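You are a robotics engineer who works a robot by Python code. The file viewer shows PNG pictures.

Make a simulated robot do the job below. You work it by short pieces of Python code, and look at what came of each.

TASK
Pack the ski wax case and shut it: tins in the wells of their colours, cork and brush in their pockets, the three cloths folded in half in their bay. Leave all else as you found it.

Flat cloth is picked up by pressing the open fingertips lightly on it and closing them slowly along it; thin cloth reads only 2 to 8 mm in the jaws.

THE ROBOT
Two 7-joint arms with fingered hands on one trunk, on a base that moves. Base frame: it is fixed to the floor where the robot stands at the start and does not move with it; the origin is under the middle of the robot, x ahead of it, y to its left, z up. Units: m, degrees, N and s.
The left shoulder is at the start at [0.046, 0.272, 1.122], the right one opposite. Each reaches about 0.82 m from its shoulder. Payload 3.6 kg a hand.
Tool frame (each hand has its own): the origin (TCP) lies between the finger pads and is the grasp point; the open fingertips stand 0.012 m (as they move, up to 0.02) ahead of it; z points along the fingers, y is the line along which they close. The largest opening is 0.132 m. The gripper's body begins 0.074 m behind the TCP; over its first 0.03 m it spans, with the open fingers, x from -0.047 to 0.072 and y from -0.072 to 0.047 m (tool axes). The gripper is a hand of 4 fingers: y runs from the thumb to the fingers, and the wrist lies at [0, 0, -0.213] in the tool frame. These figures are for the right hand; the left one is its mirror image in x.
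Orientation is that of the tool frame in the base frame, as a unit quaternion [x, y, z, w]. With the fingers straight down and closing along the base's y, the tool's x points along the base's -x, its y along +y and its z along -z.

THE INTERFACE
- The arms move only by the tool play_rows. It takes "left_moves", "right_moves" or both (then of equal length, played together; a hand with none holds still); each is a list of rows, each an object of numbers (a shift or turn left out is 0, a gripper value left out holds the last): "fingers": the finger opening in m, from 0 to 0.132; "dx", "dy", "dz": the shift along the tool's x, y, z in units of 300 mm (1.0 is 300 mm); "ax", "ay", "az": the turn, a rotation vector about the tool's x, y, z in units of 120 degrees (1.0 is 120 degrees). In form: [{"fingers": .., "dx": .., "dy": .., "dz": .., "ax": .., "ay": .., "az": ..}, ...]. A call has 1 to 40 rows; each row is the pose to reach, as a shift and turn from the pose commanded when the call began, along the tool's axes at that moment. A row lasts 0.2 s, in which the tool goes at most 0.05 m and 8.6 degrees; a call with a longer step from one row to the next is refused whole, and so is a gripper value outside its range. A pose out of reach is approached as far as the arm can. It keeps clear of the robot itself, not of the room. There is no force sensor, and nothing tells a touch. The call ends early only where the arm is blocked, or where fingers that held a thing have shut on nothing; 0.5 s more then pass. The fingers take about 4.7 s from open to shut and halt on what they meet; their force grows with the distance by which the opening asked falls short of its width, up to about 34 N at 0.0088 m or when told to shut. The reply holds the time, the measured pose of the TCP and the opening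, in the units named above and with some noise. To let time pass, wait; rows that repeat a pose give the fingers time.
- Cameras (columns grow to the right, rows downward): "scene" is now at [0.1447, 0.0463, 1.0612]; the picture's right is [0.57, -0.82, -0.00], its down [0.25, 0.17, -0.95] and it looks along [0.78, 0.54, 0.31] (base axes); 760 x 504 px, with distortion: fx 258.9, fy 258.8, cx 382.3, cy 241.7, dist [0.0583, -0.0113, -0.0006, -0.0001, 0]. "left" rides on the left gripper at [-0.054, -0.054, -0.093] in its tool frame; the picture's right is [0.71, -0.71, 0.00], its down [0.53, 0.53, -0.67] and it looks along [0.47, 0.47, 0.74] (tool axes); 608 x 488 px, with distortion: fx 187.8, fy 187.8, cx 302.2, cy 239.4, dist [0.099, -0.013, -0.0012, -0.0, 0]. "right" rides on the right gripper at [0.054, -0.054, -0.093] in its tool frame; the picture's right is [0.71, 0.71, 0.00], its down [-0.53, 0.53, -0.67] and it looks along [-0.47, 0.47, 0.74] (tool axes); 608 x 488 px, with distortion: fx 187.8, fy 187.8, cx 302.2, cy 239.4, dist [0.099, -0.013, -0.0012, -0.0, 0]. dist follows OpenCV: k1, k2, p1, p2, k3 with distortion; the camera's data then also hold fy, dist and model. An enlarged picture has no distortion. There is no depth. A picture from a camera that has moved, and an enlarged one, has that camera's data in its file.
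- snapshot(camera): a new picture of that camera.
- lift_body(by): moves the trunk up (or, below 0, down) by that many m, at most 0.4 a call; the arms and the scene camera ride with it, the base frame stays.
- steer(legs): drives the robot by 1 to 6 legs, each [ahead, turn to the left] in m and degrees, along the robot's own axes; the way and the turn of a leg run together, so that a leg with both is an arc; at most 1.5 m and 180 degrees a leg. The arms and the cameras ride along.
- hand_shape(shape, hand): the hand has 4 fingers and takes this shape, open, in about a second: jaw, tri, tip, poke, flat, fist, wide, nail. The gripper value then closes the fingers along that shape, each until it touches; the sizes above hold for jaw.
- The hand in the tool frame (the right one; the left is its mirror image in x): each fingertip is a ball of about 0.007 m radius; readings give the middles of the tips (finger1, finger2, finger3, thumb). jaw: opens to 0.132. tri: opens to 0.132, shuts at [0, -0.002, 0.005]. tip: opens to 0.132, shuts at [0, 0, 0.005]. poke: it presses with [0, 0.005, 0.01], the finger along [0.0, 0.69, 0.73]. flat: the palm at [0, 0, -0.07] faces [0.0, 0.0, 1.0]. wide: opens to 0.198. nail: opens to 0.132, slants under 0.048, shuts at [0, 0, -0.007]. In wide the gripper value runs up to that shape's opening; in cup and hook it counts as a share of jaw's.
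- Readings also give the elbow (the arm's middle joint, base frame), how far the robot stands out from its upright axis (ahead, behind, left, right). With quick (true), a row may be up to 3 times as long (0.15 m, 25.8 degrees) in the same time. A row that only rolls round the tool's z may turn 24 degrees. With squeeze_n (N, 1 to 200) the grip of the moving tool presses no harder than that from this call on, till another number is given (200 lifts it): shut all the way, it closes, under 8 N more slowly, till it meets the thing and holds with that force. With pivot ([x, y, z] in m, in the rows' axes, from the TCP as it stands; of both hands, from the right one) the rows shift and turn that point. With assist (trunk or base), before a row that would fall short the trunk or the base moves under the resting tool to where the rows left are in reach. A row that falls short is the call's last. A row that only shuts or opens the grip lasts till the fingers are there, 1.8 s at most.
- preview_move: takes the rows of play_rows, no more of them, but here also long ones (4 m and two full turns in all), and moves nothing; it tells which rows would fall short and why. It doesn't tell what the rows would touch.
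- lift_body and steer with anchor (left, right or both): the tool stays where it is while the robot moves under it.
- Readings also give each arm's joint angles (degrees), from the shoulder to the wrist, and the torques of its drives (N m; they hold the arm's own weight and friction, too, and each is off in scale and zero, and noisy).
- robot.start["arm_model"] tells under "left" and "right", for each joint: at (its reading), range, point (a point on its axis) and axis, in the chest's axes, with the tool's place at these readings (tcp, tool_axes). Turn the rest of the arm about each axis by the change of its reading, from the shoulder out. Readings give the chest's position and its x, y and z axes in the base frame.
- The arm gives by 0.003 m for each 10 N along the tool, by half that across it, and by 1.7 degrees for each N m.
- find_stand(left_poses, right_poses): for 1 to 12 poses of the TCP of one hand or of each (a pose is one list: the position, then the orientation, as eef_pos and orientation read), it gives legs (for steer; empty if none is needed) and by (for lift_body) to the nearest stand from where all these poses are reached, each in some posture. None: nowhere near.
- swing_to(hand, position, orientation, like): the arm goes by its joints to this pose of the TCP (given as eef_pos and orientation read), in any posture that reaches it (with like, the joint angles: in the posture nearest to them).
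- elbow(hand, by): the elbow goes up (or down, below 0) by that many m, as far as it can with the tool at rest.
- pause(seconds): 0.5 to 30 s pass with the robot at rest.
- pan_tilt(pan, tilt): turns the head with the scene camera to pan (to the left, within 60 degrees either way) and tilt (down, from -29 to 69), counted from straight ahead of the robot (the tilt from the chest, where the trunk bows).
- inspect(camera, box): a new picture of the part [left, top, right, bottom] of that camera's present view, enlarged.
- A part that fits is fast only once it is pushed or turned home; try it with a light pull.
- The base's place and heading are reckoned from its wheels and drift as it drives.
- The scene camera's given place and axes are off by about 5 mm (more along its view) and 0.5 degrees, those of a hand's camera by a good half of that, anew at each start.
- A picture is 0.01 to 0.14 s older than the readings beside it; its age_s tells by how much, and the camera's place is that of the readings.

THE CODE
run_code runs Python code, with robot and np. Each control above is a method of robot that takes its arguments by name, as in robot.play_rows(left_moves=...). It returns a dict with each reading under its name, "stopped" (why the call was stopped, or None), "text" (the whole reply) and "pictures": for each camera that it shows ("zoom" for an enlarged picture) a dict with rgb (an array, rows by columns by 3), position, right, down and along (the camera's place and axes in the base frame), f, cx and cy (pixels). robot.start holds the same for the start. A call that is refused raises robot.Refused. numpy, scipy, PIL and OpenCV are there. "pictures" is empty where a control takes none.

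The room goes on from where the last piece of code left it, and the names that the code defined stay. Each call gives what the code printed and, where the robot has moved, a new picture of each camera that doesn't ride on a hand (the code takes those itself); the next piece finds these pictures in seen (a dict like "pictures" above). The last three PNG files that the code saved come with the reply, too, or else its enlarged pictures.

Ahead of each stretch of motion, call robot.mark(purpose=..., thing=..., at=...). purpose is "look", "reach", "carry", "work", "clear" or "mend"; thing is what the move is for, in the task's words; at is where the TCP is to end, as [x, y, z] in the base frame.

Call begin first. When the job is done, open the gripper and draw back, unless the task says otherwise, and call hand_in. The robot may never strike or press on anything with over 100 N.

Request:
begin()

```text
The code runs in /workdir/runs/start0.
clock: 0.0
left_eef_pos: [0.4214, 0.2726, 1.1728]
left_orientation: [-0.001, 1.0, 0.0, -0.003]
left_opening: 0.1318
left_shape: jaw
left_fingertips: [[-0.0726, 0.0004, 0.0051], [-0.0003, 0.0725, 0.0057], [0.0726, -0.0005, 0.0044], [0.0002, -0.0732, 0.0048]]
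left_joint angles: [141.3, 70.1, -110.4, 91.8, -47.5, 97.1, -47.6]
left_joint torques: [10.09, -1.21, 3.75, -2.88, -0.02, -0.14, -0.14]
left_elbow: [0.197, 0.4471, 1.333]
right_eef_pos: [0.5002, -0.0751, 1.2414]
right_orientation: [-0.004, 1.0, -0.002, 0.001]
right_opening: 0.1318
right_shape: jaw
right_fingertips: [[0.0717, 0.0001, 0.0054], [-0.0004, 0.0711, 0.0047], [-0.0721, 0.0004, 0.0054], [-0.0008, -0.0727, 0.0056]]
right_joint angles: [140.9, 19.5, -128.2, 27.4, -21.7, 111.0, 119.2]
right_joint torques: [12.14, 5.67, 0.74, -3.54, 0.03, 0.16, 0.0]
right_elbow: [0.2681, -0.1939, 1.328]
trunk travel left (down, up): [-0.365, 0.311]
robot x, y, heading: [0.0001, 0.0007, -0.1]
stands out: [0.58, 0.25, 0.53, 0.34]
chest position: [0.0125, -0.0002, 1.0879]
chest axes: [[0.9985, -0.0001, -0.0552], [0.0001, 1.0, 0.0], [0.0552, 0.0, 0.9985]]
head pan, tilt: [34.6, -17.8]
at 0 s; pictures: scene
```

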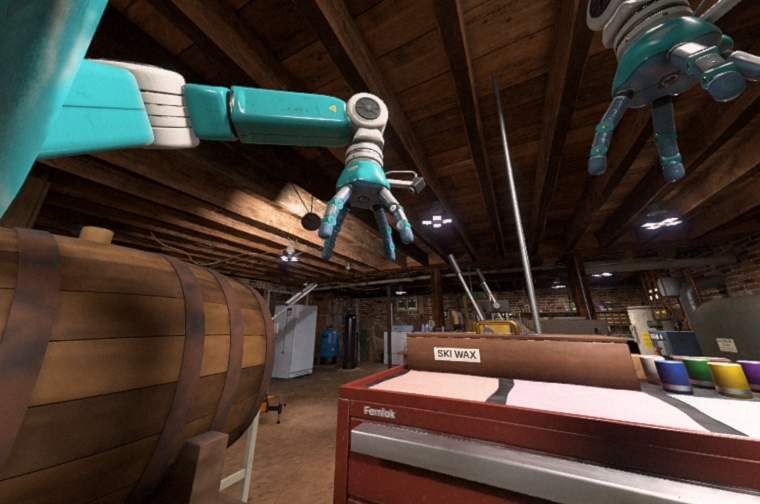

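```python
print(robot.start.keys())
print(robot.start['arm_model'])
robot.mark(purpose="look", thing="ski wax case", at=[0.42,0.27,1.17])
r=robot.pan_tilt(pan=0,tilt=25)
print(r['text'])
print({k:v for k,v in r['pictures']['scene'].items() if k!='rgb'})
```

```text
dict_keys(['stopped', 'text', 'clock', 'left_eef_pos', 'left_orientation', 'left_opening', 'left_shape', 'left_fingertips', 'left_joint angles', 'left_joint torques', 'left_elbow', 'right_eef_pos', 'right_orientation', 'right_opening', 'right_shape', 'right_fingertips', 'right_joint angles', 'right_joint torques', 'right_elbow', 'trunk travel left (down, up)', 'robot x, y, heading', 'stands out', 'chest position', 'chest axes', 'head pan, tilt', 'pictures', 'arm_model'])
{'left': {'at': [141.32, 70.06, -110.35, 91.77, -47.53, 97.14, -47.64], 'range': [[-66.0, 170.0], [-23.0, 147.0], [-147.0, 147.0], [2.0, 144.0], [-164.0, 164.0], [-115.0, 115.0], [-172.0, 172.0]], 'point': [[0.0189, 0.2145, 0.0015], [0.0315, 0.272, 0.0357], [0.0667, 0.3302, 0.0999], [0.1705, 0.4473, 0.2551], [0.2491, 0.4033, 0.2902], [0.3914, 0.2725, 0.3219], [0.3943, 0.2725, 0.267]], 'axis': [[0.0003, -0.9553, -0.2956], [-0.7811, -0.1847, 0.5964], [-0.3767, -0.6224, -0.6861], [0.5592, 0.4377, -0.7041], [-0.7266, 0.6677, -0.1619], [0.6721, 0.7397, 0.0346], [-0.0515, 0.0, 0.9987]], 'slides': [False, False, False, False, False, False, False], 'tcp': [0.4024, 0.2725, 0.1093], 'tool_axes': [[-0.9987, -0.0012, -0.0515], [-0.0012, 1.0, -0.0001], [0.0515, 0.0, -0.9987]]}, 'right': {'at': [140.94, 19.55, -128.19, 27.41, -21.71, 110.95, 119.25], 'range': [[-66.0, 170.0], [-23.0, 147.0], [-147.0, 147.0], [2.0, 144.0], [-164.0, 164.0], [-115.0, 115.0], [-172.0, 172.0]], 'point': [[0.0189, -0.2146, 0.0015], [0.0316, -0.2721, 0.0356], [0.0905, -0.2543, 0.1061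], [0.2424, -0.1941, 0.2539], [0.3106, -0.1654, 0.3161], [0.4651, -0.0744, 0.3949], [0.4683, -0.0746, 0.34]], 'axis': [[-0.0003, -0.9554, 0.2955], [0.777, -0.1862, -0.6013], [0.6289, 0.1899, 0.7539], [-0.5946, 0.7423, 0.309], [0.7889, 0.4644, 0.4024], [-0.495, 0.8683, -0.0316], [0.0579, -0.0034, -0.9983]], 'slides': [False, False, False, False, False, False, False], 'tcp': [0.4774, -0.0752, 0.1824], 'tool_axes': [[-0.9983, -0.0086, -0.0579], [-0.0084, 1.0, -0.0039], [0.0579, -0.0034, -0.9983]]}}
clock: 1.5
left_eef_pos: [0.4212, 0.2724, 1.173]
left_orientation: [-0.001, 1.0, 0.0, -0.003]
left_opening: 0.1318
left_shape: jaw
left_fingertips: [[-0.0726, 0.0004, 0.0051], [-0.0003, 0.0725, 0.0057], [0.0726, -0.0005, 0.0044], [0.0002, -0.0732, 0.0048]]
left_joint angles: [141.3, 70.0, -110.3, 91.7, -47.5, 97.2, -47.6]
left_joint torques: [9.97, -1.47, 3.79, -2.83, -0.06, -0.12, -0.17]
left_elbow: [0.197, 0.4471, 1.333]
right_eef_pos: [0.4998, -0.0753, 1.2416]
right_orientation: [-0.004, 1.0, -0.002, 0.001]
right_opening: 0.1318
right_shape: jaw
right_fingertips: [[0.0717, 0.0001, 0.0054], [-0.0004, 0.0711, 0.0047], [-0.0721, 0.0004, 0.0054], [-0.0008, -0.0727, 0.0056]]
right_joint angles: [141.0, 19.6, -128.2, 27.6, -21.7, 111.0, 119.3]
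right_joint torques: [12.37, 6.11, 0.7, -3.55, 0.0, 0.12, -0.03]
right_elbow: [0.2681, -0.1939, 1.328]
trunk travel left (down, up): [-0.365, 0.311]
robot x, y, heading: [0.0001, 0.0007, -0.1]
stands out: [0.58, 0.25, 0.53, 0.34]
chest position: [0.0125, -0.0002, 1.0879]
chest axes: [[0.9985, -0.0001, -0.0552], [0.0001, 1.0, 0.0], [0.0552, 0.0, 0.9985]]
head pan, tilt: [0.1, 25.0]
Traceback (most recent call last):
  File "code1", line 6, in <module>
    print({k:v for k,v in r['pictures']['scene'].items() if k!='rgb'})
                          ~~~~~~~~~~~~~^^^^^^^^^
KeyError: 'scene'
at 2 s; pictures: scene
```

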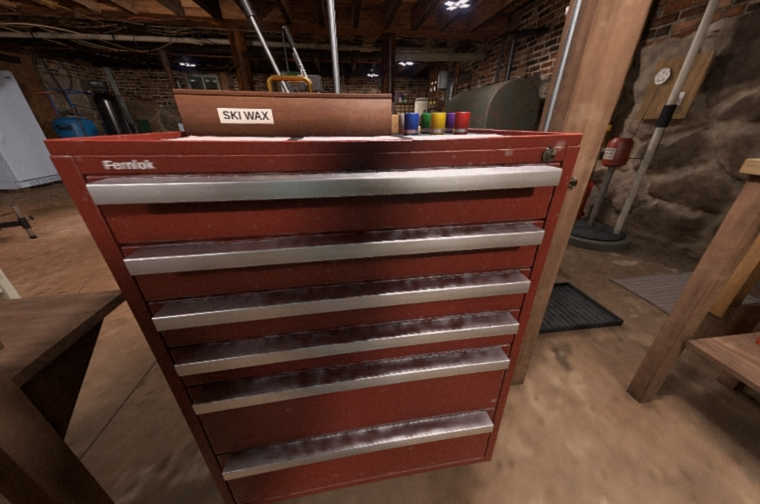

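```python
from PIL import Image
import cv2
def meta(p): return {k:(np.round(v,4).tolist() if k!='rgb' and not isinstance(v,str) else None) for k,v in p.items() if k!='rgb'}
def snap(c,name=None,s=2):
    r=robot.snapshot(camera=c); p=r['pictures'][c]
    im=Image.fromarray(p['rgb']); im=im.resize((im.width*s,im.height*s),Image.LANCZOS); im.save((name or c)+'.png')
    return p
L0=snap('left');R0=snap('right')
print(meta(L0),meta(R0),meta(seen['scene']))
print({k:type(v) for k,v in L0.items()})
```

```text
{'position': [0.4762, 0.2178, 1.2646], 'right': [-0.7051, -0.709, 0.0052], 'down': [-0.5233, 0.5254, 0.671], 'along': [-0.4784, 0.4704, -0.7415], 'f': 187.8, 'cx': 302.2, 'cy': 239.4, 'fy': 187.8, 'dist': [0.099, -0.013, -0.0012, -0.0, 0.0], 'model': None, 'age_s': 0.022} {'position': [0.4451, -0.1298, 1.3335], 'right': [-0.7142, 0.7, -0.0032], 'down': [0.5206, 0.5342, 0.6661], 'along': [0.4679, 0.4741, -0.7459], 'f': 187.8, 'cx': 302.2, 'cy': 239.4, 'fy': 187.8, 'dist': [0.099, -0.013, -0.0012, -0.0, 0.0], 'model': None, 'age_s': 0.035} {'position': [0.173, 0.0001, 0.9919], 'right': [0.0012, -1.0, 0.0], 'down': [-0.4236, -0.0005, -0.9058], 'along': [0.9058, 0.0011, -0.4236], 'f': 258.9, 'cx': 382.3, 'cy': 241.7, 'fy': 258.8, 'dist': [0.0583, -0.0113, -0.0006, -0.0001, 0.0], 'model': None, 'age_s': 0.045}
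{'position': <class 'numpy.ndarray'>, 'right': <class 'numpy.ndarray'>, 'down': <class 'numpy.ndarray'>, 'along': <class 'numpy.ndarray'>, 'f': <class 'float'>, 'cx': <class 'float'>, 'cy': <class 'float'>, 'fy': <class 'float'>, 'dist': <class 'numpy.ndarray'>, 'model': <class 'str'>, 'age_s': <class 'float'>, 'rgb': <class 'numpy.ndarray'>}
at 2 s; pictures: left.png, right.png
```

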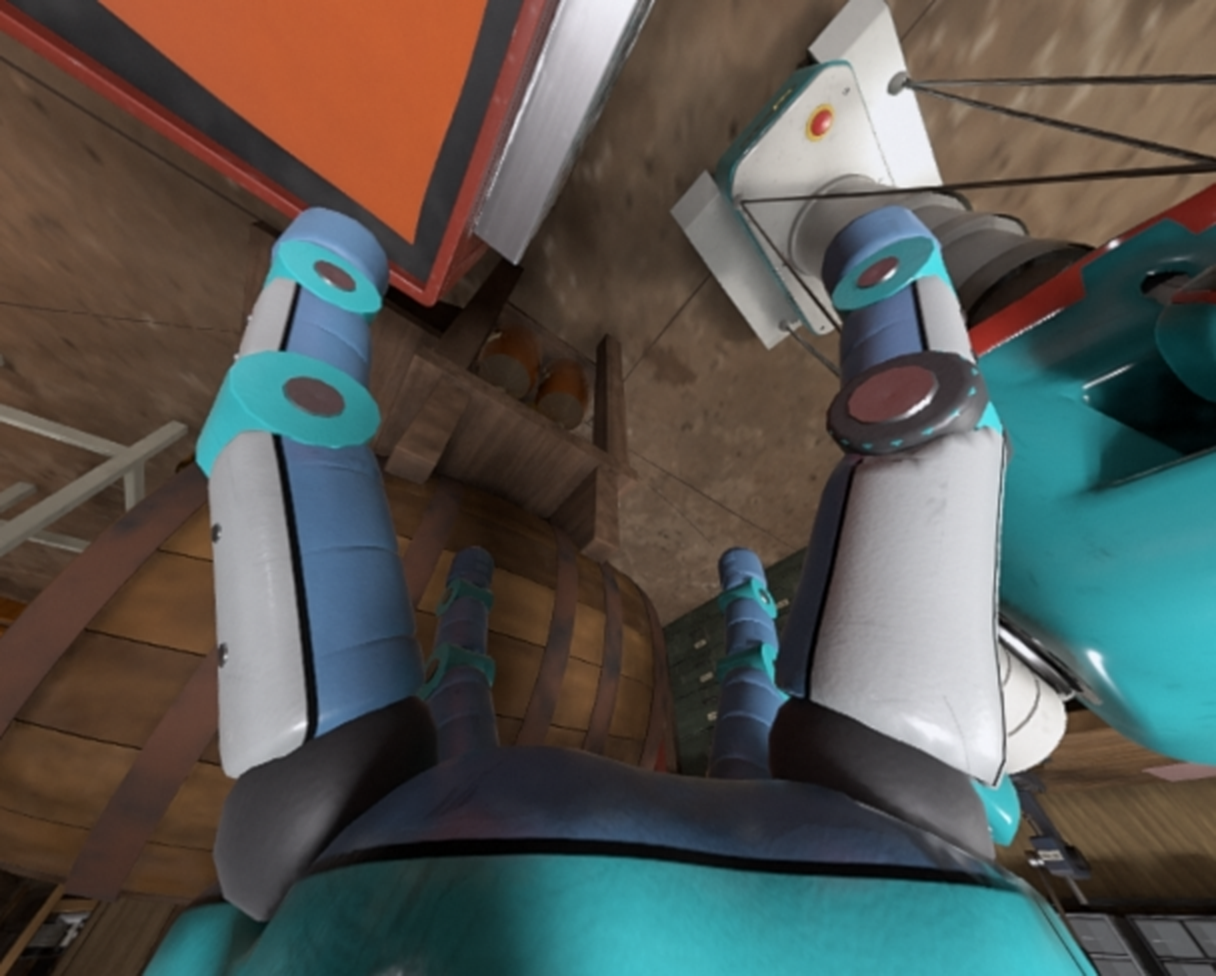

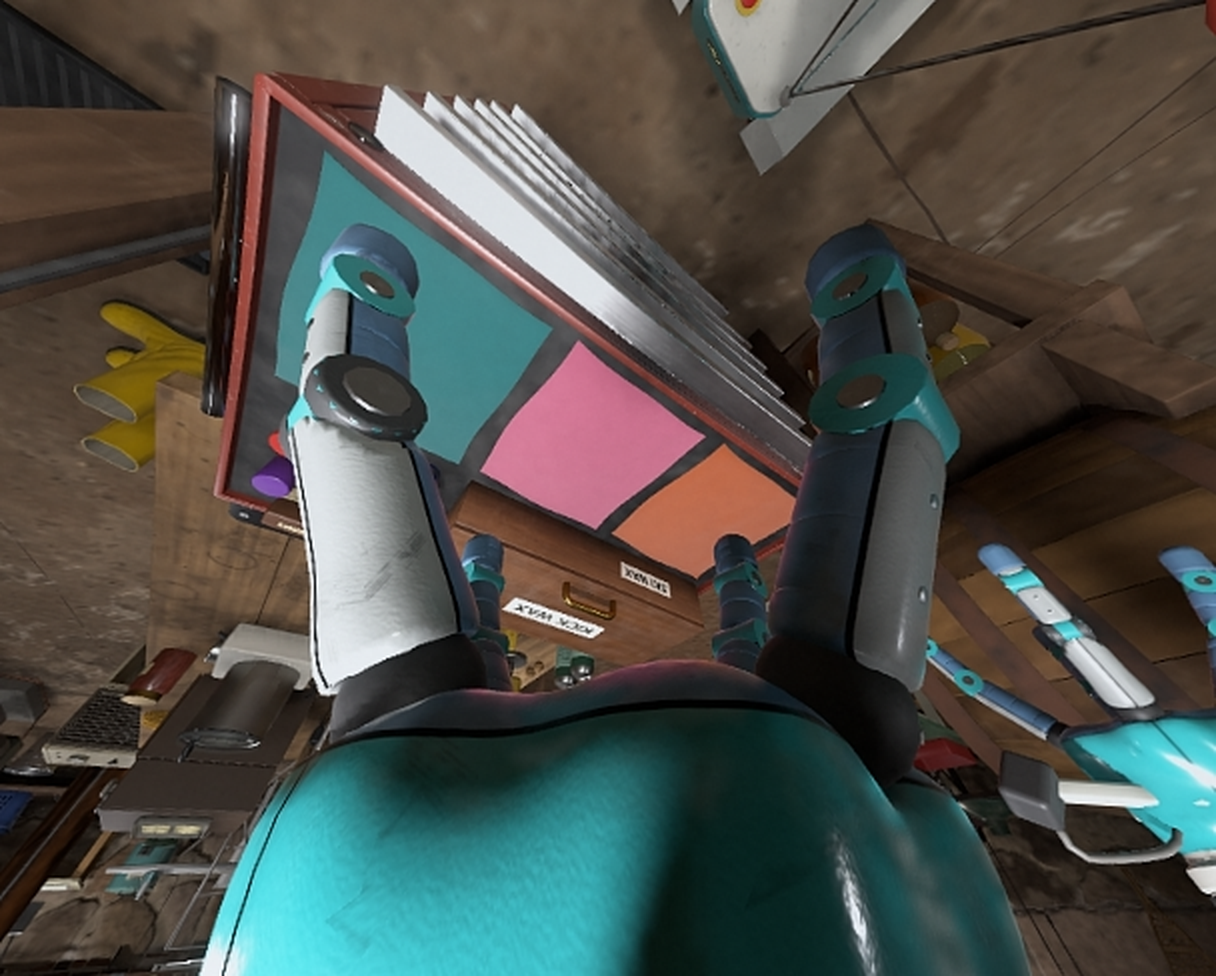

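```python
robot.mark(purpose="look", thing="ski wax case, tins and cloths", at=[0.42,0.27,1.47])
r=robot.lift_body(by=0.30)
print(r['text'])
r=robot.pan_tilt(pan=0,tilt=35)
S1=snap('scene');print(meta(S1))
R1=snap('right');L1=snap('left')
```

```text
clock: 5.5
left_eef_pos: [0.4215, 0.2728, 1.472]
left_orientation: [0.001, 1.0, -0.002, -0.004]
left_opening: 0.1318
left_shape: jaw
left_fingertips: [[-0.0726, 0.0004, 0.0051], [-0.0003, 0.0725, 0.0057], [0.0726, -0.0005, 0.0044], [0.0002, -0.0732, 0.0048]]
left_joint angles: [107.9, 66.9, -65.6, 88.7, -63.0, 114.7, -36.9]
left_joint torques: [12.57, 2.12, 3.86, -1.64, 0.04, -0.02, -0.17]
left_elbow: [0.2462, 0.462, 1.555]
right_eef_pos: [0.497, -0.0755, 1.5444]
right_orientation: [-0.004, 1.0, 0.0, 0.006]
right_opening: 0.1318
right_shape: jaw
right_fingertips: [[0.0717, 0.0001, 0.0054], [-0.0004, 0.0711, 0.0047], [-0.0721, 0.0004, 0.0054], [-0.0008, -0.0727, 0.0056]]
right_joint angles: [135.7, 12.7, -146.6, 14.9, -5.2, 115.6, 113.4]
right_joint torques: [12.23, 6.23, -0.23, -3.94, -0.05, 0.25, -0.05]
right_elbow: [0.268, -0.1729, 1.6049]
trunk travel left (down, up): [-0.665, 0.011]
robot x, y, heading: [0.0001, 0.0007, -0.1]
stands out: [0.58, 0.25, 0.53, 0.35]
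chest position: [0.0013, 0.0001, 1.3875]
chest axes: [[1.0, -0.0001, -0.0007], [0.0001, 1.0, -0.0001], [0.0007, 0.0001, 1.0]]
head pan, tilt: [0.1, 25.0]
{'position': [0.1671, 0.0001, 1.2791], 'right': [0.0011, -1.0, 0.0], 'down': [-0.574, -0.0007, -0.8189], 'along': [0.8189, 0.0009, -0.574], 'f': 258.9, 'cx': 382.3, 'cy': 241.7, 'fy': 258.8, 'dist': [0.0583, -0.0113, -0.0006, -0.0001, 0.0], 'model': None, 'age_s': 0.043}
at 7 s; pictures: scene, scene.png, right.png, left.png
```

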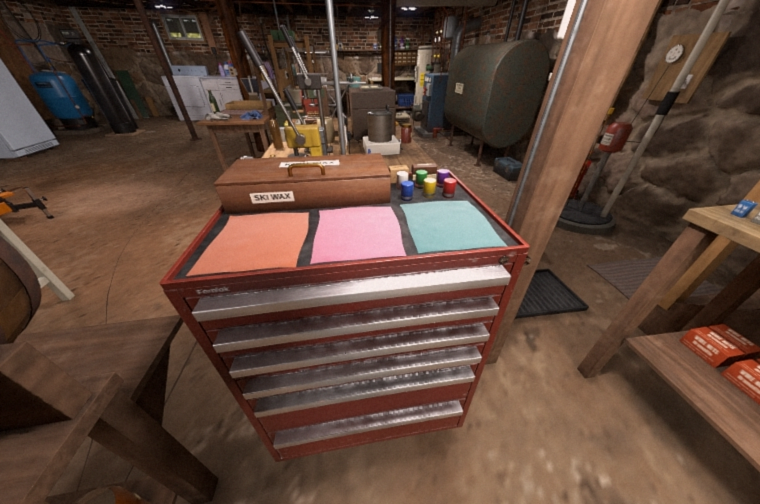

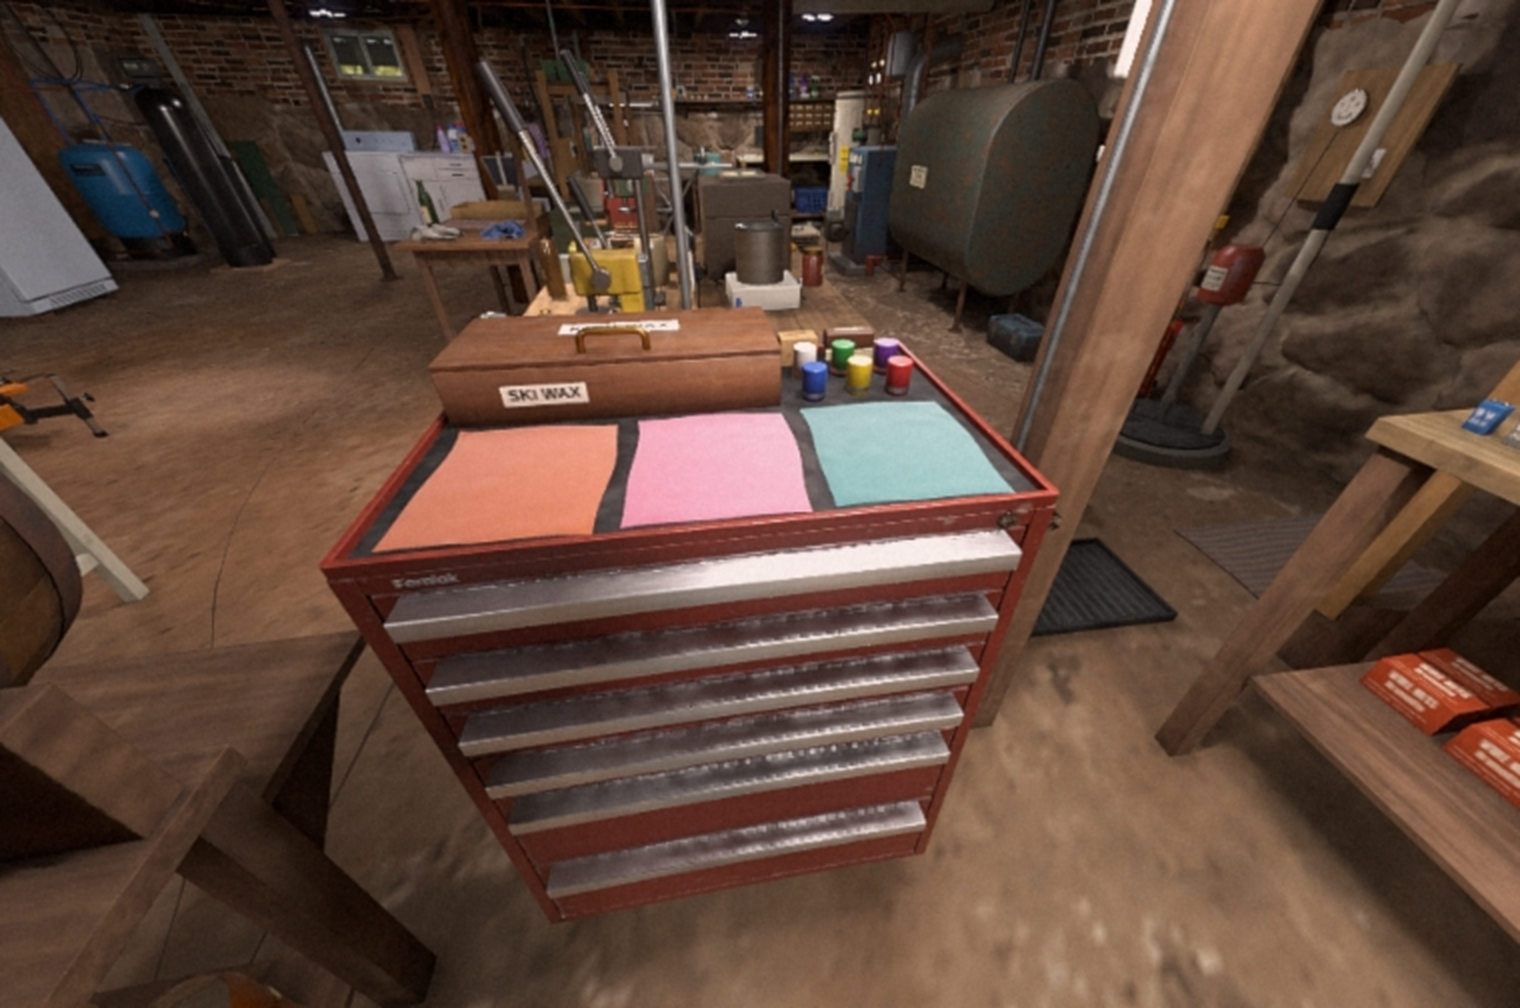

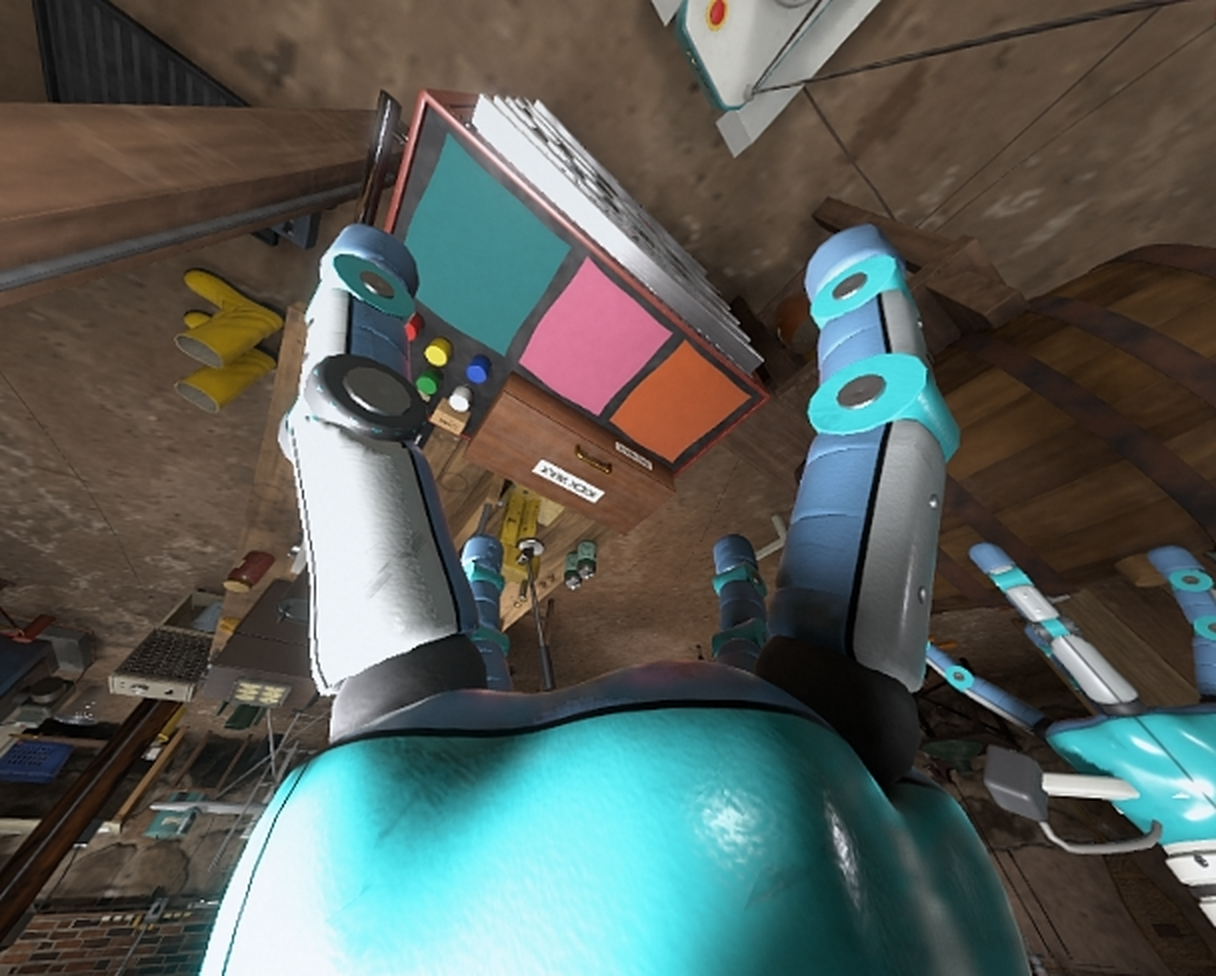

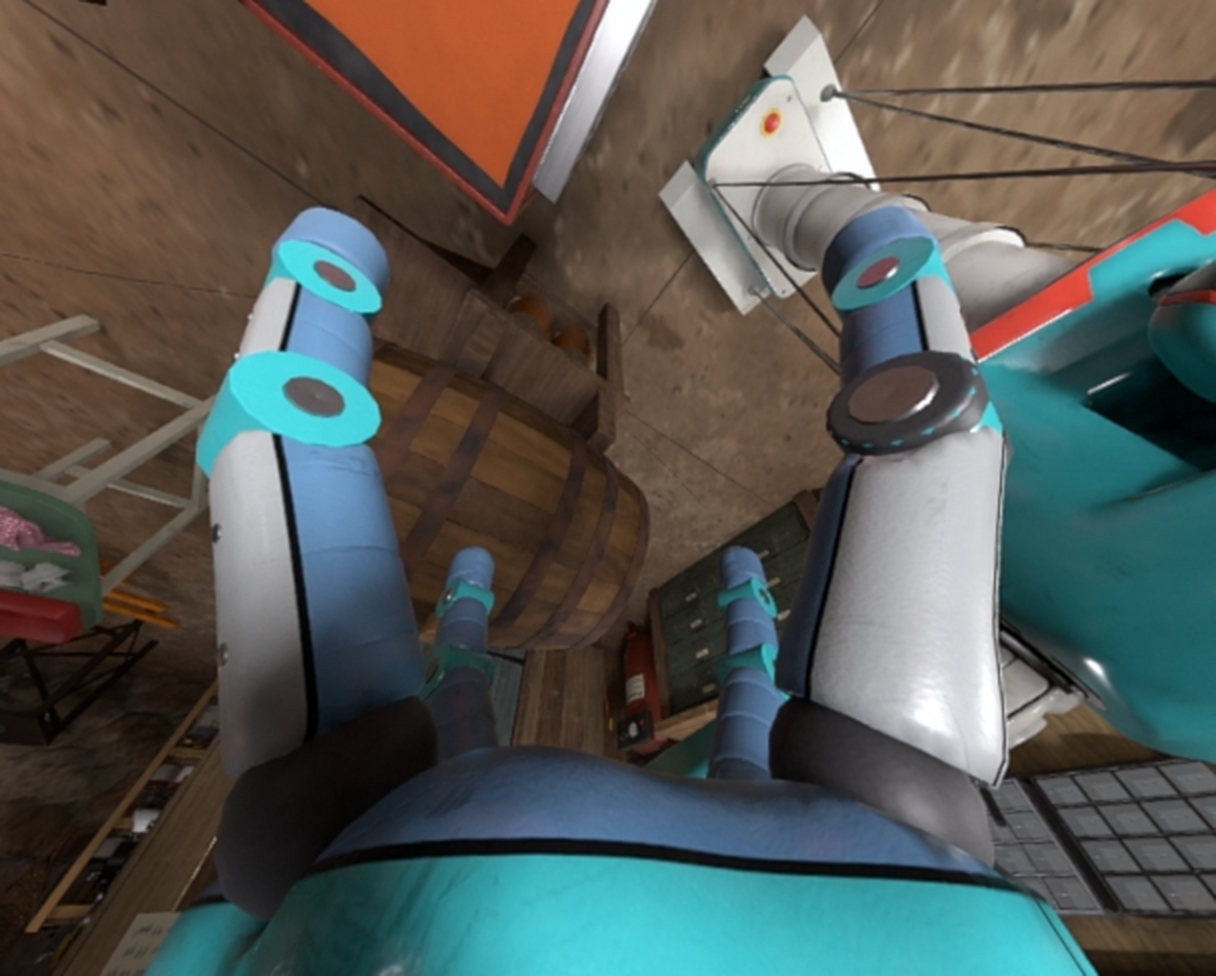

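```python
def zoom(c,box,name='z'):
    r=robot.inspect(camera=c,box=box); p=r['pictures']['zoom']
    Image.fromarray(p['rgb']).save(name+'.png'); return p
Z1=zoom('scene',[200,130,400,240],'z1');Z2=zoom('scene',[370,140,490,220],'z2');Z3=zoom('right',[180,130,350,280],'z3')
print(meta(Z1),Z1['rgb'].shape,meta(Z2),meta(Z3))
```

```text
{'position': [0.1671, 0.0001, 1.2791], 'right': [0.0011, -1.0, 0.0], 'down': [-0.574, -0.0007, -0.8189], 'along': [0.8189, 0.0009, -0.574], 'f': 1006.4, 'cx': 691.2, 'cy': 470.0, 'age_s': 0.043} (505, 760, 3) {'position': [0.1671, 0.0001, 1.2791], 'right': [0.0011, -1.0, 0.0], 'down': [-0.574, -0.0007, -0.8189], 'along': [0.8189, 0.0009, -0.574], 'f': 1645.2, 'cx': 80.1, 'cy': 640.6, 'age_s': 0.043} {'position': [0.4409, -0.1302, 1.6353], 'right': [-0.7146, 0.6995, -0.008], 'down': [0.5128, 0.5315, 0.6742], 'along': [0.4759, 0.4777, -0.7385], 'f': 625.7, 'cx': 420.8, 'cy': 352.0, 'age_s': 0.034}
at 7 s; pictures: z1.png, z2.png, z3.png
```

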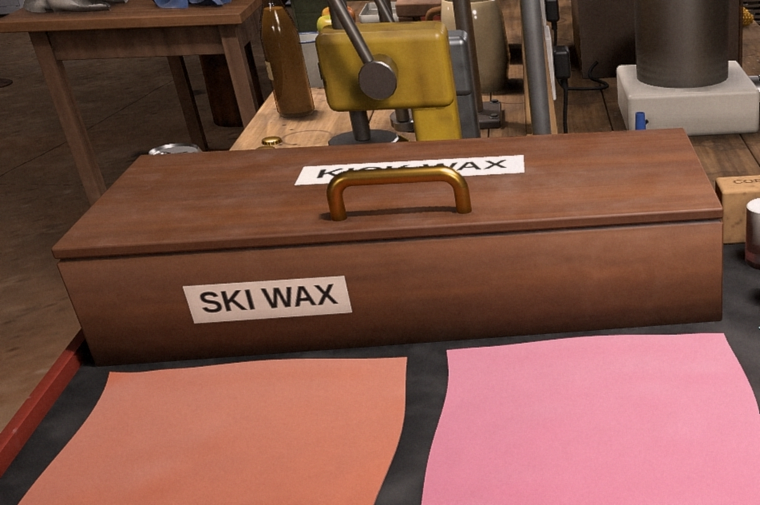

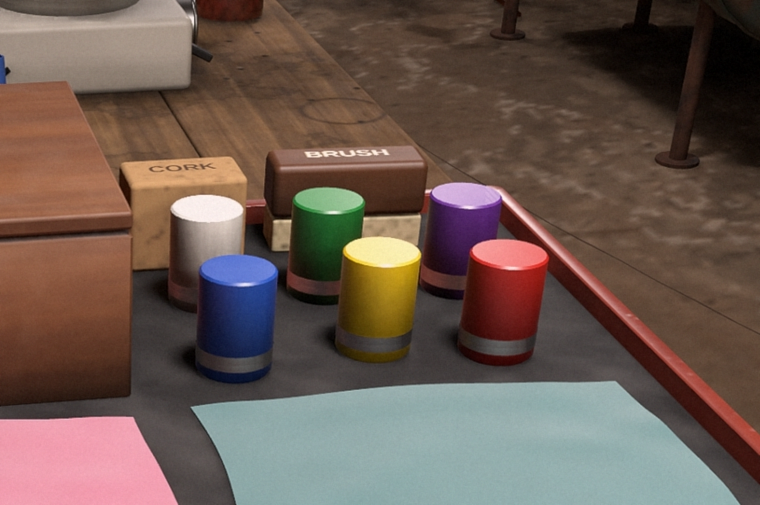

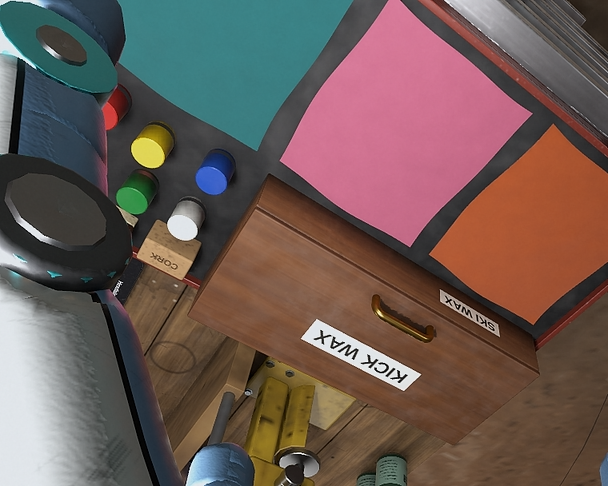

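```python
from scipy.spatial.transform import Rotation as Rot
def ray(p,u,v):
    if 'dist' in p and p.get('dist') is not None:
        K=np.array([[p['f'],0,p['cx']],[0,p.get('fy',p['f']),p['cy']],[0,0,1.]])
        xy=cv2.undistortPointsIter(np.array([[[u,v]]],float),K,np.array(p['dist'],float),None,None,(3,100,1e-9))[0,0]
    else: xy=[(u-p['cx'])/p['f'],(v-p['cy'])/p['f']]
    d=p['right']*xy[0]+p['down']*xy[1]+p['along']; return d/np.linalg.norm(d)
def onz(p,u,v,z):
    d=ray(p,u,v); return p['position']+d*(z-p['position'][2])/d[2]
def tri(*obs):
    A=np.zeros((3,3));b=np.zeros(3)
    for p,u,v in obs:
        d=ray(p,u,v);M=np.eye(3)-np.outer(d,d);A+=M;b+=M@p['position']
    X=np.linalg.solve(A,b)
    e=[np.linalg.norm(np.cross(X-p['position'],ray(p,u,v))) for p,u,v in obs]
    return np.round(X,4),np.round(e,4)
def proj(p,X):
    X=np.atleast_2d(X)-p['position']; x=X@p['right']/(X@p['along']); y=X@p['down']/(X@p['along'])
    if p.get('dist') is not None:
        k1,k2,p1,p2,k3=p['dist']; r2=x*x+y*y; g=1+k1*r2+k2*r2**2+k3*r2**3
        x,y=x*g+2*p1*x*y+p2*(r2+2*x*x), y*g+p1*(r2+2*y*y)+2*p2*x*y
    return np.stack([p['cx']+p['f']*x,p['cy']+p.get('fy',p['f'])*y],-1)
def ortho(p,z,xr,yr,res=0.001,name=None,grid=0.05):
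    # top view: up = +x, left = +y
    xs=np.arange(xr[1],xr[0],-res); ys=np.arange(yr[1],yr[0],-res)
    XX,YY=np.meshgrid(xs,ys,indexing='ij'); P=np.stack([XX.ravel(),YY.ravel(),np.full(XX.size,z)],-1)
    uv=proj(p,P).reshape(len(xs),len(ys),2).astype(np.float32)
    im=cv2.remap(p['rgb'],uv[...,0],uv[...,1],cv2.INTER_CUBIC)
    if name:
        g=im.copy()
        if grid:
          for x in np.arange(np.ceil(xr[0]/grid)*grid,xr[1],grid):
            r_=int(round((xr[1]-x)/res)); g[max(r_,0):r_+1,::4]=255; cv2.putText(g,'%.2f'%x,(0,r_),0,0.4,(255,255,0),1)
          for y in np.arange(np.ceil(yr[0]/grid)*grid,yr[1],grid):
            c_=int(round((yr[1]-y)/res)); g[::4,max(c_,0):c_+1]=255; cv2.putText(g,'%.2f'%y,(c_,12),0,0.4,(255,255,0),1)
        Image.fromarray(g).save(name+'.png')
    return im
print('pink far right',tri((Z1,724,333),(Z3,280,161)),tri((Z2,134,417),(Z3,280,161)))
print('pink far left',tri((Z1,447,350),(Z3,411,247)))
print('orange far right',tri((Z1,407,357),(Z3,429,254)))
print('orange far left',tri((Z1,110,372),(Z3,532,324)))
print('teal far left',tri((Z2,191,407),(Z3,257,151)))
print('lid FR',tri((Z1,723,211),(Z3,256,207)))
print('lid FL',tri((Z1,52,251),(Z3,540,374)))
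print('lid BR',tri((Z1,683,128),(Z3,189,314)))
print('lid BL',tri((Z1,138,155),(Z3,456,445)))
print('case FR bottom',tri((Z1,722,320),(Z3,269,174)))
print('blue',tri((Z2,238,269),(Z3,213,179)))
print('yellow',tri((Z2,381,251),(Z3,149,152)))
print('green',tri((Z2,328,200),(Z3,133,198)))
print('white',tri((Z2,206,208),(Z3,183,226)))
print('handle R',tri((Z1,463,211),(Z3,378,300)))
print('handle L',tri((Z1,337,218),(Z3,431,331)))
print('handle mid',tri((Z1,398,175),(Z3,402,329)))
```

```text
pink far right (array([ 0.7832, -0.0195,  0.9621]), array([0.0022, 0.0022])) (array([ 0.7833, -0.0195,  0.962 ]), array([0.0023, 0.0023]))
pink far left (array([0.757 , 0.1647, 0.9633]), array([0.0028, 0.0028]))
orange far right (array([0.7484, 0.1888, 0.9626]), array([0.0023, 0.0023]))
orange far left (array([0.7249, 0.3712, 0.9644]), array([0.002, 0.002]))
teal far left (array([ 0.7926, -0.0444,  0.9617]), array([0.0017, 0.0017]))
lid FR (array([ 0.8039, -0.0184,  1.0403]), array([0.0017, 0.0017]))
lid FL (array([0.7379, 0.3883, 1.0408]), array([0.0032, 0.0032]))
lid BR (array([0.9821, 0.0097, 1.0422]), array([0.0023, 0.0023]))
lid BL (array([0.915 , 0.417 , 1.0429]), array([0.0043, 0.0043]))
case FR bottom (array([ 0.8061, -0.0186,  0.9606]), array([0.0023, 0.0023]))
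blue (array([ 0.8291, -0.0647,  1.0081]), array([0.0015, 0.0015]))
yellow (array([ 0.8519, -0.1289,  1.0069]), array([0.0014, 0.0014]))
green (array([ 0.9136, -0.1137,  1.0072]), array([0.001, 0.001]))
white (array([ 0.9054, -0.0559,  1.0065]), array([0.0014, 0.0014]))
handle R (array([0.8   , 0.1531, 1.0428]), array([0.0041, 0.0041]))
handle L (array([0.7885, 0.232 , 1.0425]), array([0.0042, 0.0042]))
handle mid (array([0.7961, 0.1903, 1.0678]), array([0.0041, 0.0041]))
at 7 s; pictures: none, as the robot has not moved
```

```python
Z4=zoom('scene',[150,130,550,300],'z4')
ortho(Z4,0.962,(0.4,1.1),(-0.35,0.5),0.0008,'o1')
Z5=zoom('right',[180,30,400,280],'z5')
ortho(Z5,0.962,(0.4,1.1),(-0.35,0.5),0.0008,'o2')
Z6=zoom('scene',[200,0,440,180],'z6')
```

```text
at 7 s; pictures: z5.png, o2.png, z6.png
```

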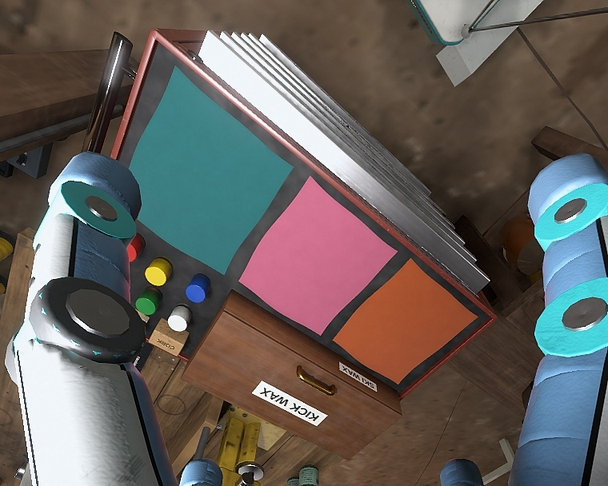

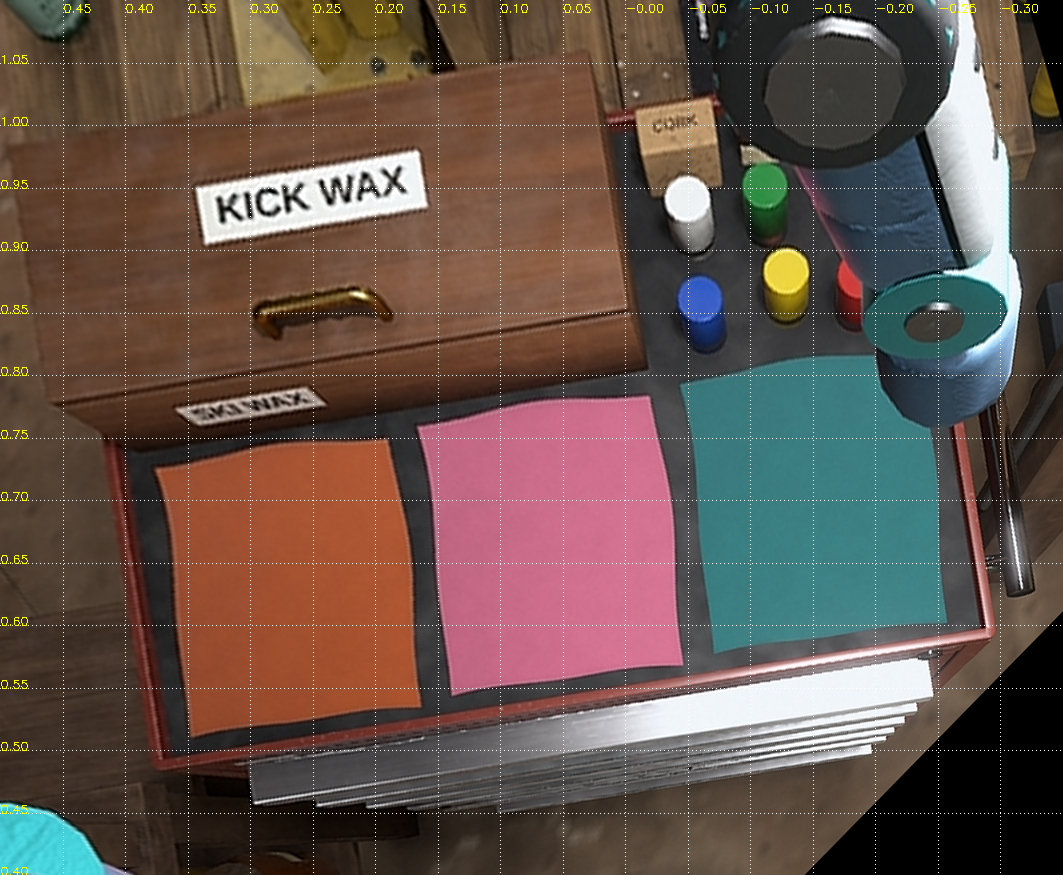

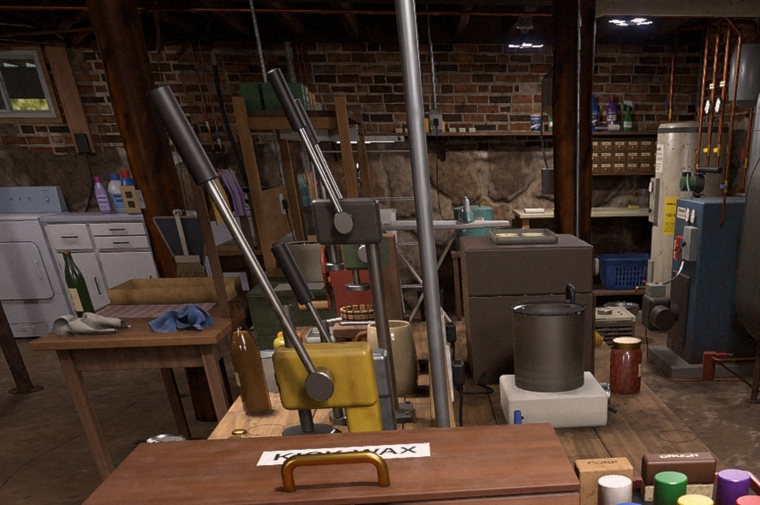

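View /workdir/runs/start0/o1.png

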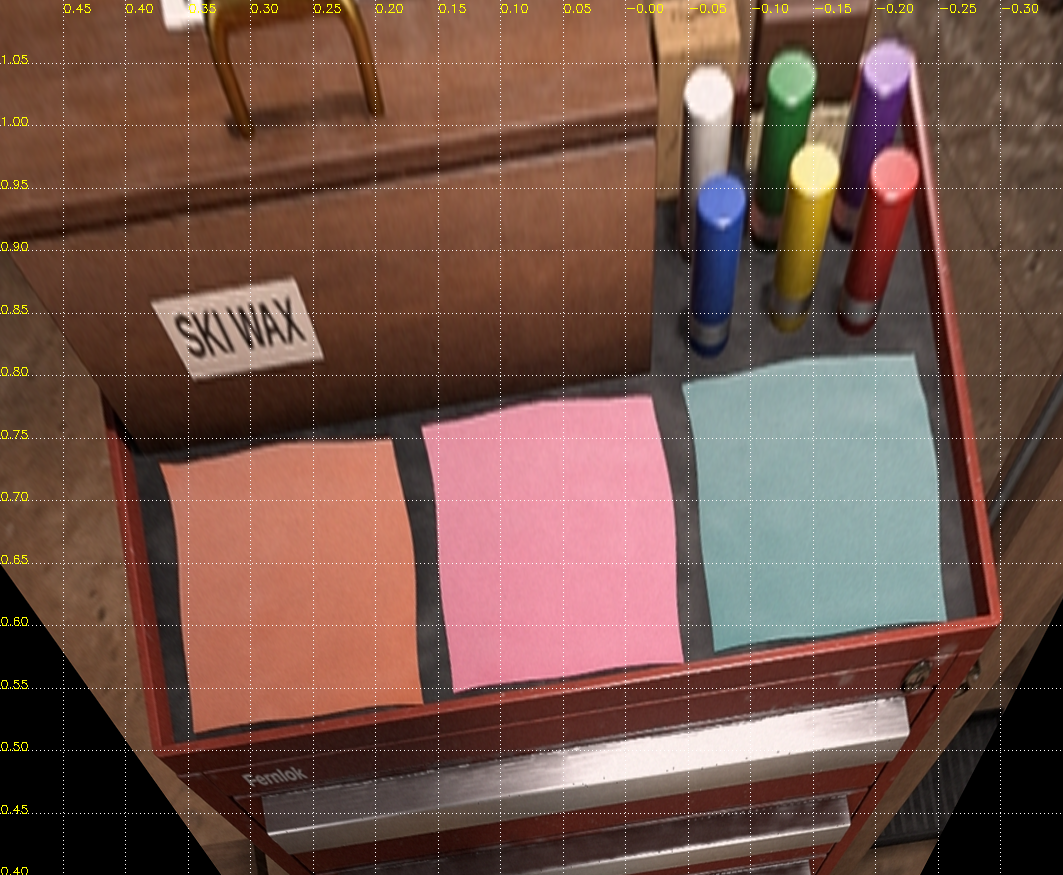

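```python
Z7=zoom('left',[300,0,480,180],'z7')
print(tri((L0,671/2,210/2),(L1,660/2,194/2),(R1,735/2,157/2),(R0,759/2,174/2)))
print(tri((L0,711/2,170/2),(L1,689/2,161/2),(R1,716/2,120/2),(R0,741/2,135/2)))
print(tri((L0,820/2,122/2),(L1,771/2,122/2),(R1,717/2,12/2)))
print(onz(L1,806/2,16/2,0.1),onz(L1,764/2,65/2,0.1),onz(L1,690/2,161/2,0.1),onz(L1,660/2,194/2,0.1))
ortho(L1,0.15,(-0.4,0.7),(-0.45,0.5),0.001,'o3')
yaw=np.radians(9.2)
U=np.array([np.cos(yaw),np.sin(yaw),0]);V=np.array([-np.sin(yaw),np.cos(yaw),0]);W=np.array([0,0,1.])
def qdown(yawdeg,tilt=0):
    return (Rot.from_euler('z',yawdeg,degrees=True)*Rot.from_euler('y',-tilt,degrees=True)*Rot.from_quat([0,1,0,0])).as_quat()
print(robot.find_stand(right_poses=[[0.95,-0.12,0.99,*qdown(9)],[0.88,0.1,1.1,*qdown(9)]],left_poses=[[0.82,0.3,1.0,*qdown(9)],[0.55,0.27,0.97,*qdown(9)]])['text'])
```

```text
(array([0.238, 0.207, 0.088]), array([0.0033, 0.0084, 0.001 , 0.0051]))
(array([0.2394, 0.1028, 0.1201]), array([0.0019, 0.0076, 0.0071, 0.0076]))
(array([ 0.1679, -0.0629,  0.2396]), array([0.003 , 0.0051, 0.0021]))
[ 0.2317215  -0.23071426  0.1       ] [ 0.23527542 -0.1284977   0.1       ] [0.22623775 0.09969443 0.1       ] [0.23200633 0.20435719 0.1       ]
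legs: None
by: None
at 7 s; pictures: scene, z7.png, o3.png
```

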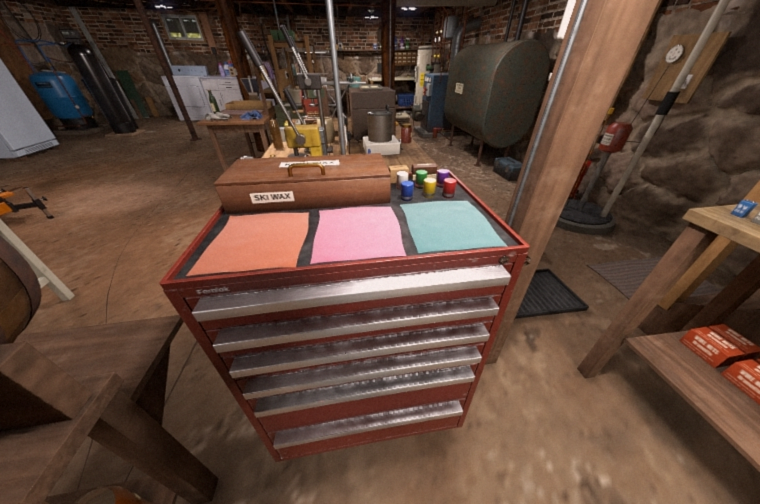

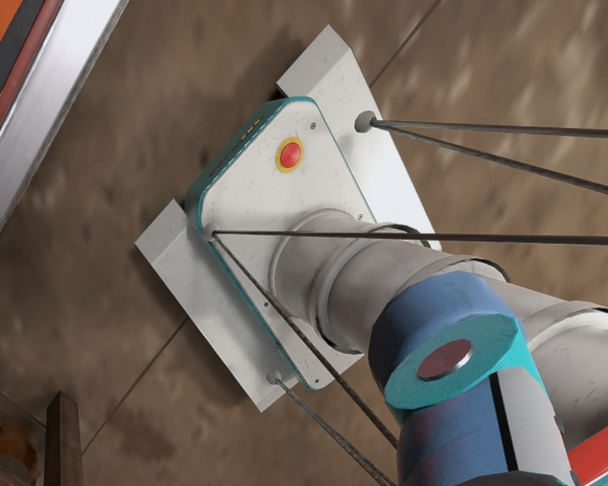

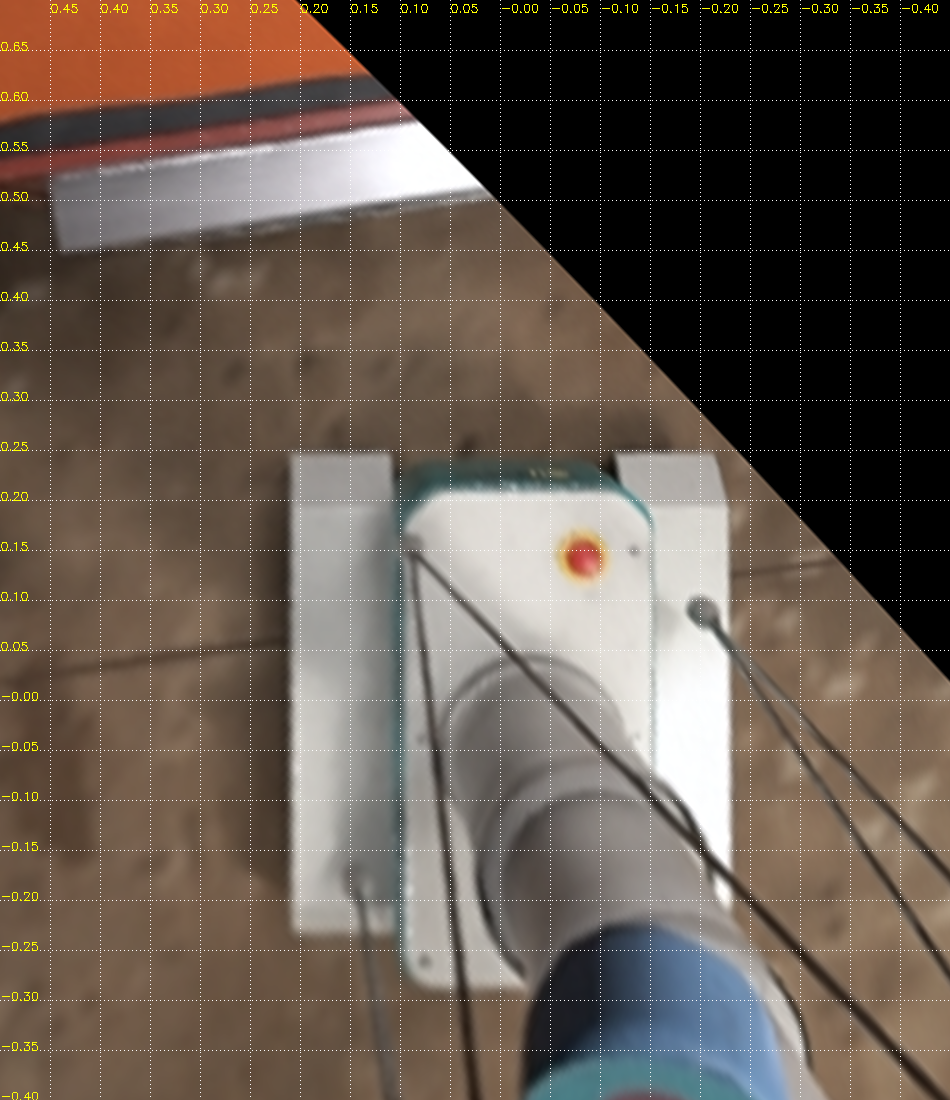

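```python
Z8=zoom('scene',[170,250,530,490],'z8')
Z9=zoom('scene',[0,230,300,504],'z9')
Z10=zoom('right',[200,30,400,210],'z10')
AM=robot.start['arm_model']
def fk(h,q):
    m=AM[h];R=np.eye(3);t=np.zeros(3);pts=[];axs=[]
    for i in range(7):
        a=np.array(m['axis'][i]);a/=np.linalg.norm(a);p=np.array(m['point'][i])
        pts.append(R@p+t);axs.append(R@a)
        Ri=Rot.from_rotvec(a*np.radians(q[i]-m['at'][i])).as_matrix()
        t=R@(p-Ri@p)+t;R=R@Ri
    return R@np.array(m['tcp'])+t, R@np.array(m['tool_axes']).T, np.array(pts),np.array(axs)
r=robot.snapshot(camera='scene')
print(r.keys())
for h,q in (('left',[107.9, 66.9, -65.6, 88.7, -63.0, 114.7, -36.9]),('right',[135.7, 12.7, -146.6, 14.9, -5.2, 115.6, 113.4])):
    p,R,pts,axs=fk(h,q);print(p+[0.0013,0,1.3875],Rot.from_matrix(R).as_quat(),pts+[0.0013,0,1.3875])
```

```text
dict_keys(['stopped', 'text', 'taken', 'pictures'])
[0.42047782 0.27258587 1.47422536] [ 6.46006602e-04  9.99992110e-01 -1.04491970e-03 -3.77757202e-03] [[0.0202     0.2145     1.389     ]
 [0.03934648 0.27482257 1.41408486]
 [0.09685618 0.33747209 1.45301545]
 [0.24675609 0.46225777 1.55564313]
 [0.31479539 0.415329   1.60578606]
 [0.42205091 0.2730386  1.68710345]
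 [0.42170312 0.27291202 1.63212815]]
[ 0.49584709 -0.07574685  1.5469672 ] [-4.04574115e-03  9.99964805e-01  5.58844632e-04  7.32865176e-03] [[ 0.0202     -0.2146      1.389     ]
 [ 0.03427037 -0.27246289  1.42192812]
 [ 0.09941013 -0.24570937  1.48355085]
 [ 0.26784807 -0.17331733  1.60574146]
 [ 0.33249127 -0.14729619  1.67273344]
 [ 0.49275748 -0.07592029  1.75980189]
 [ 0.49357688 -0.07586995  1.70481447]]
at 7 s; pictures: z8.png, z9.png, z10.png
```

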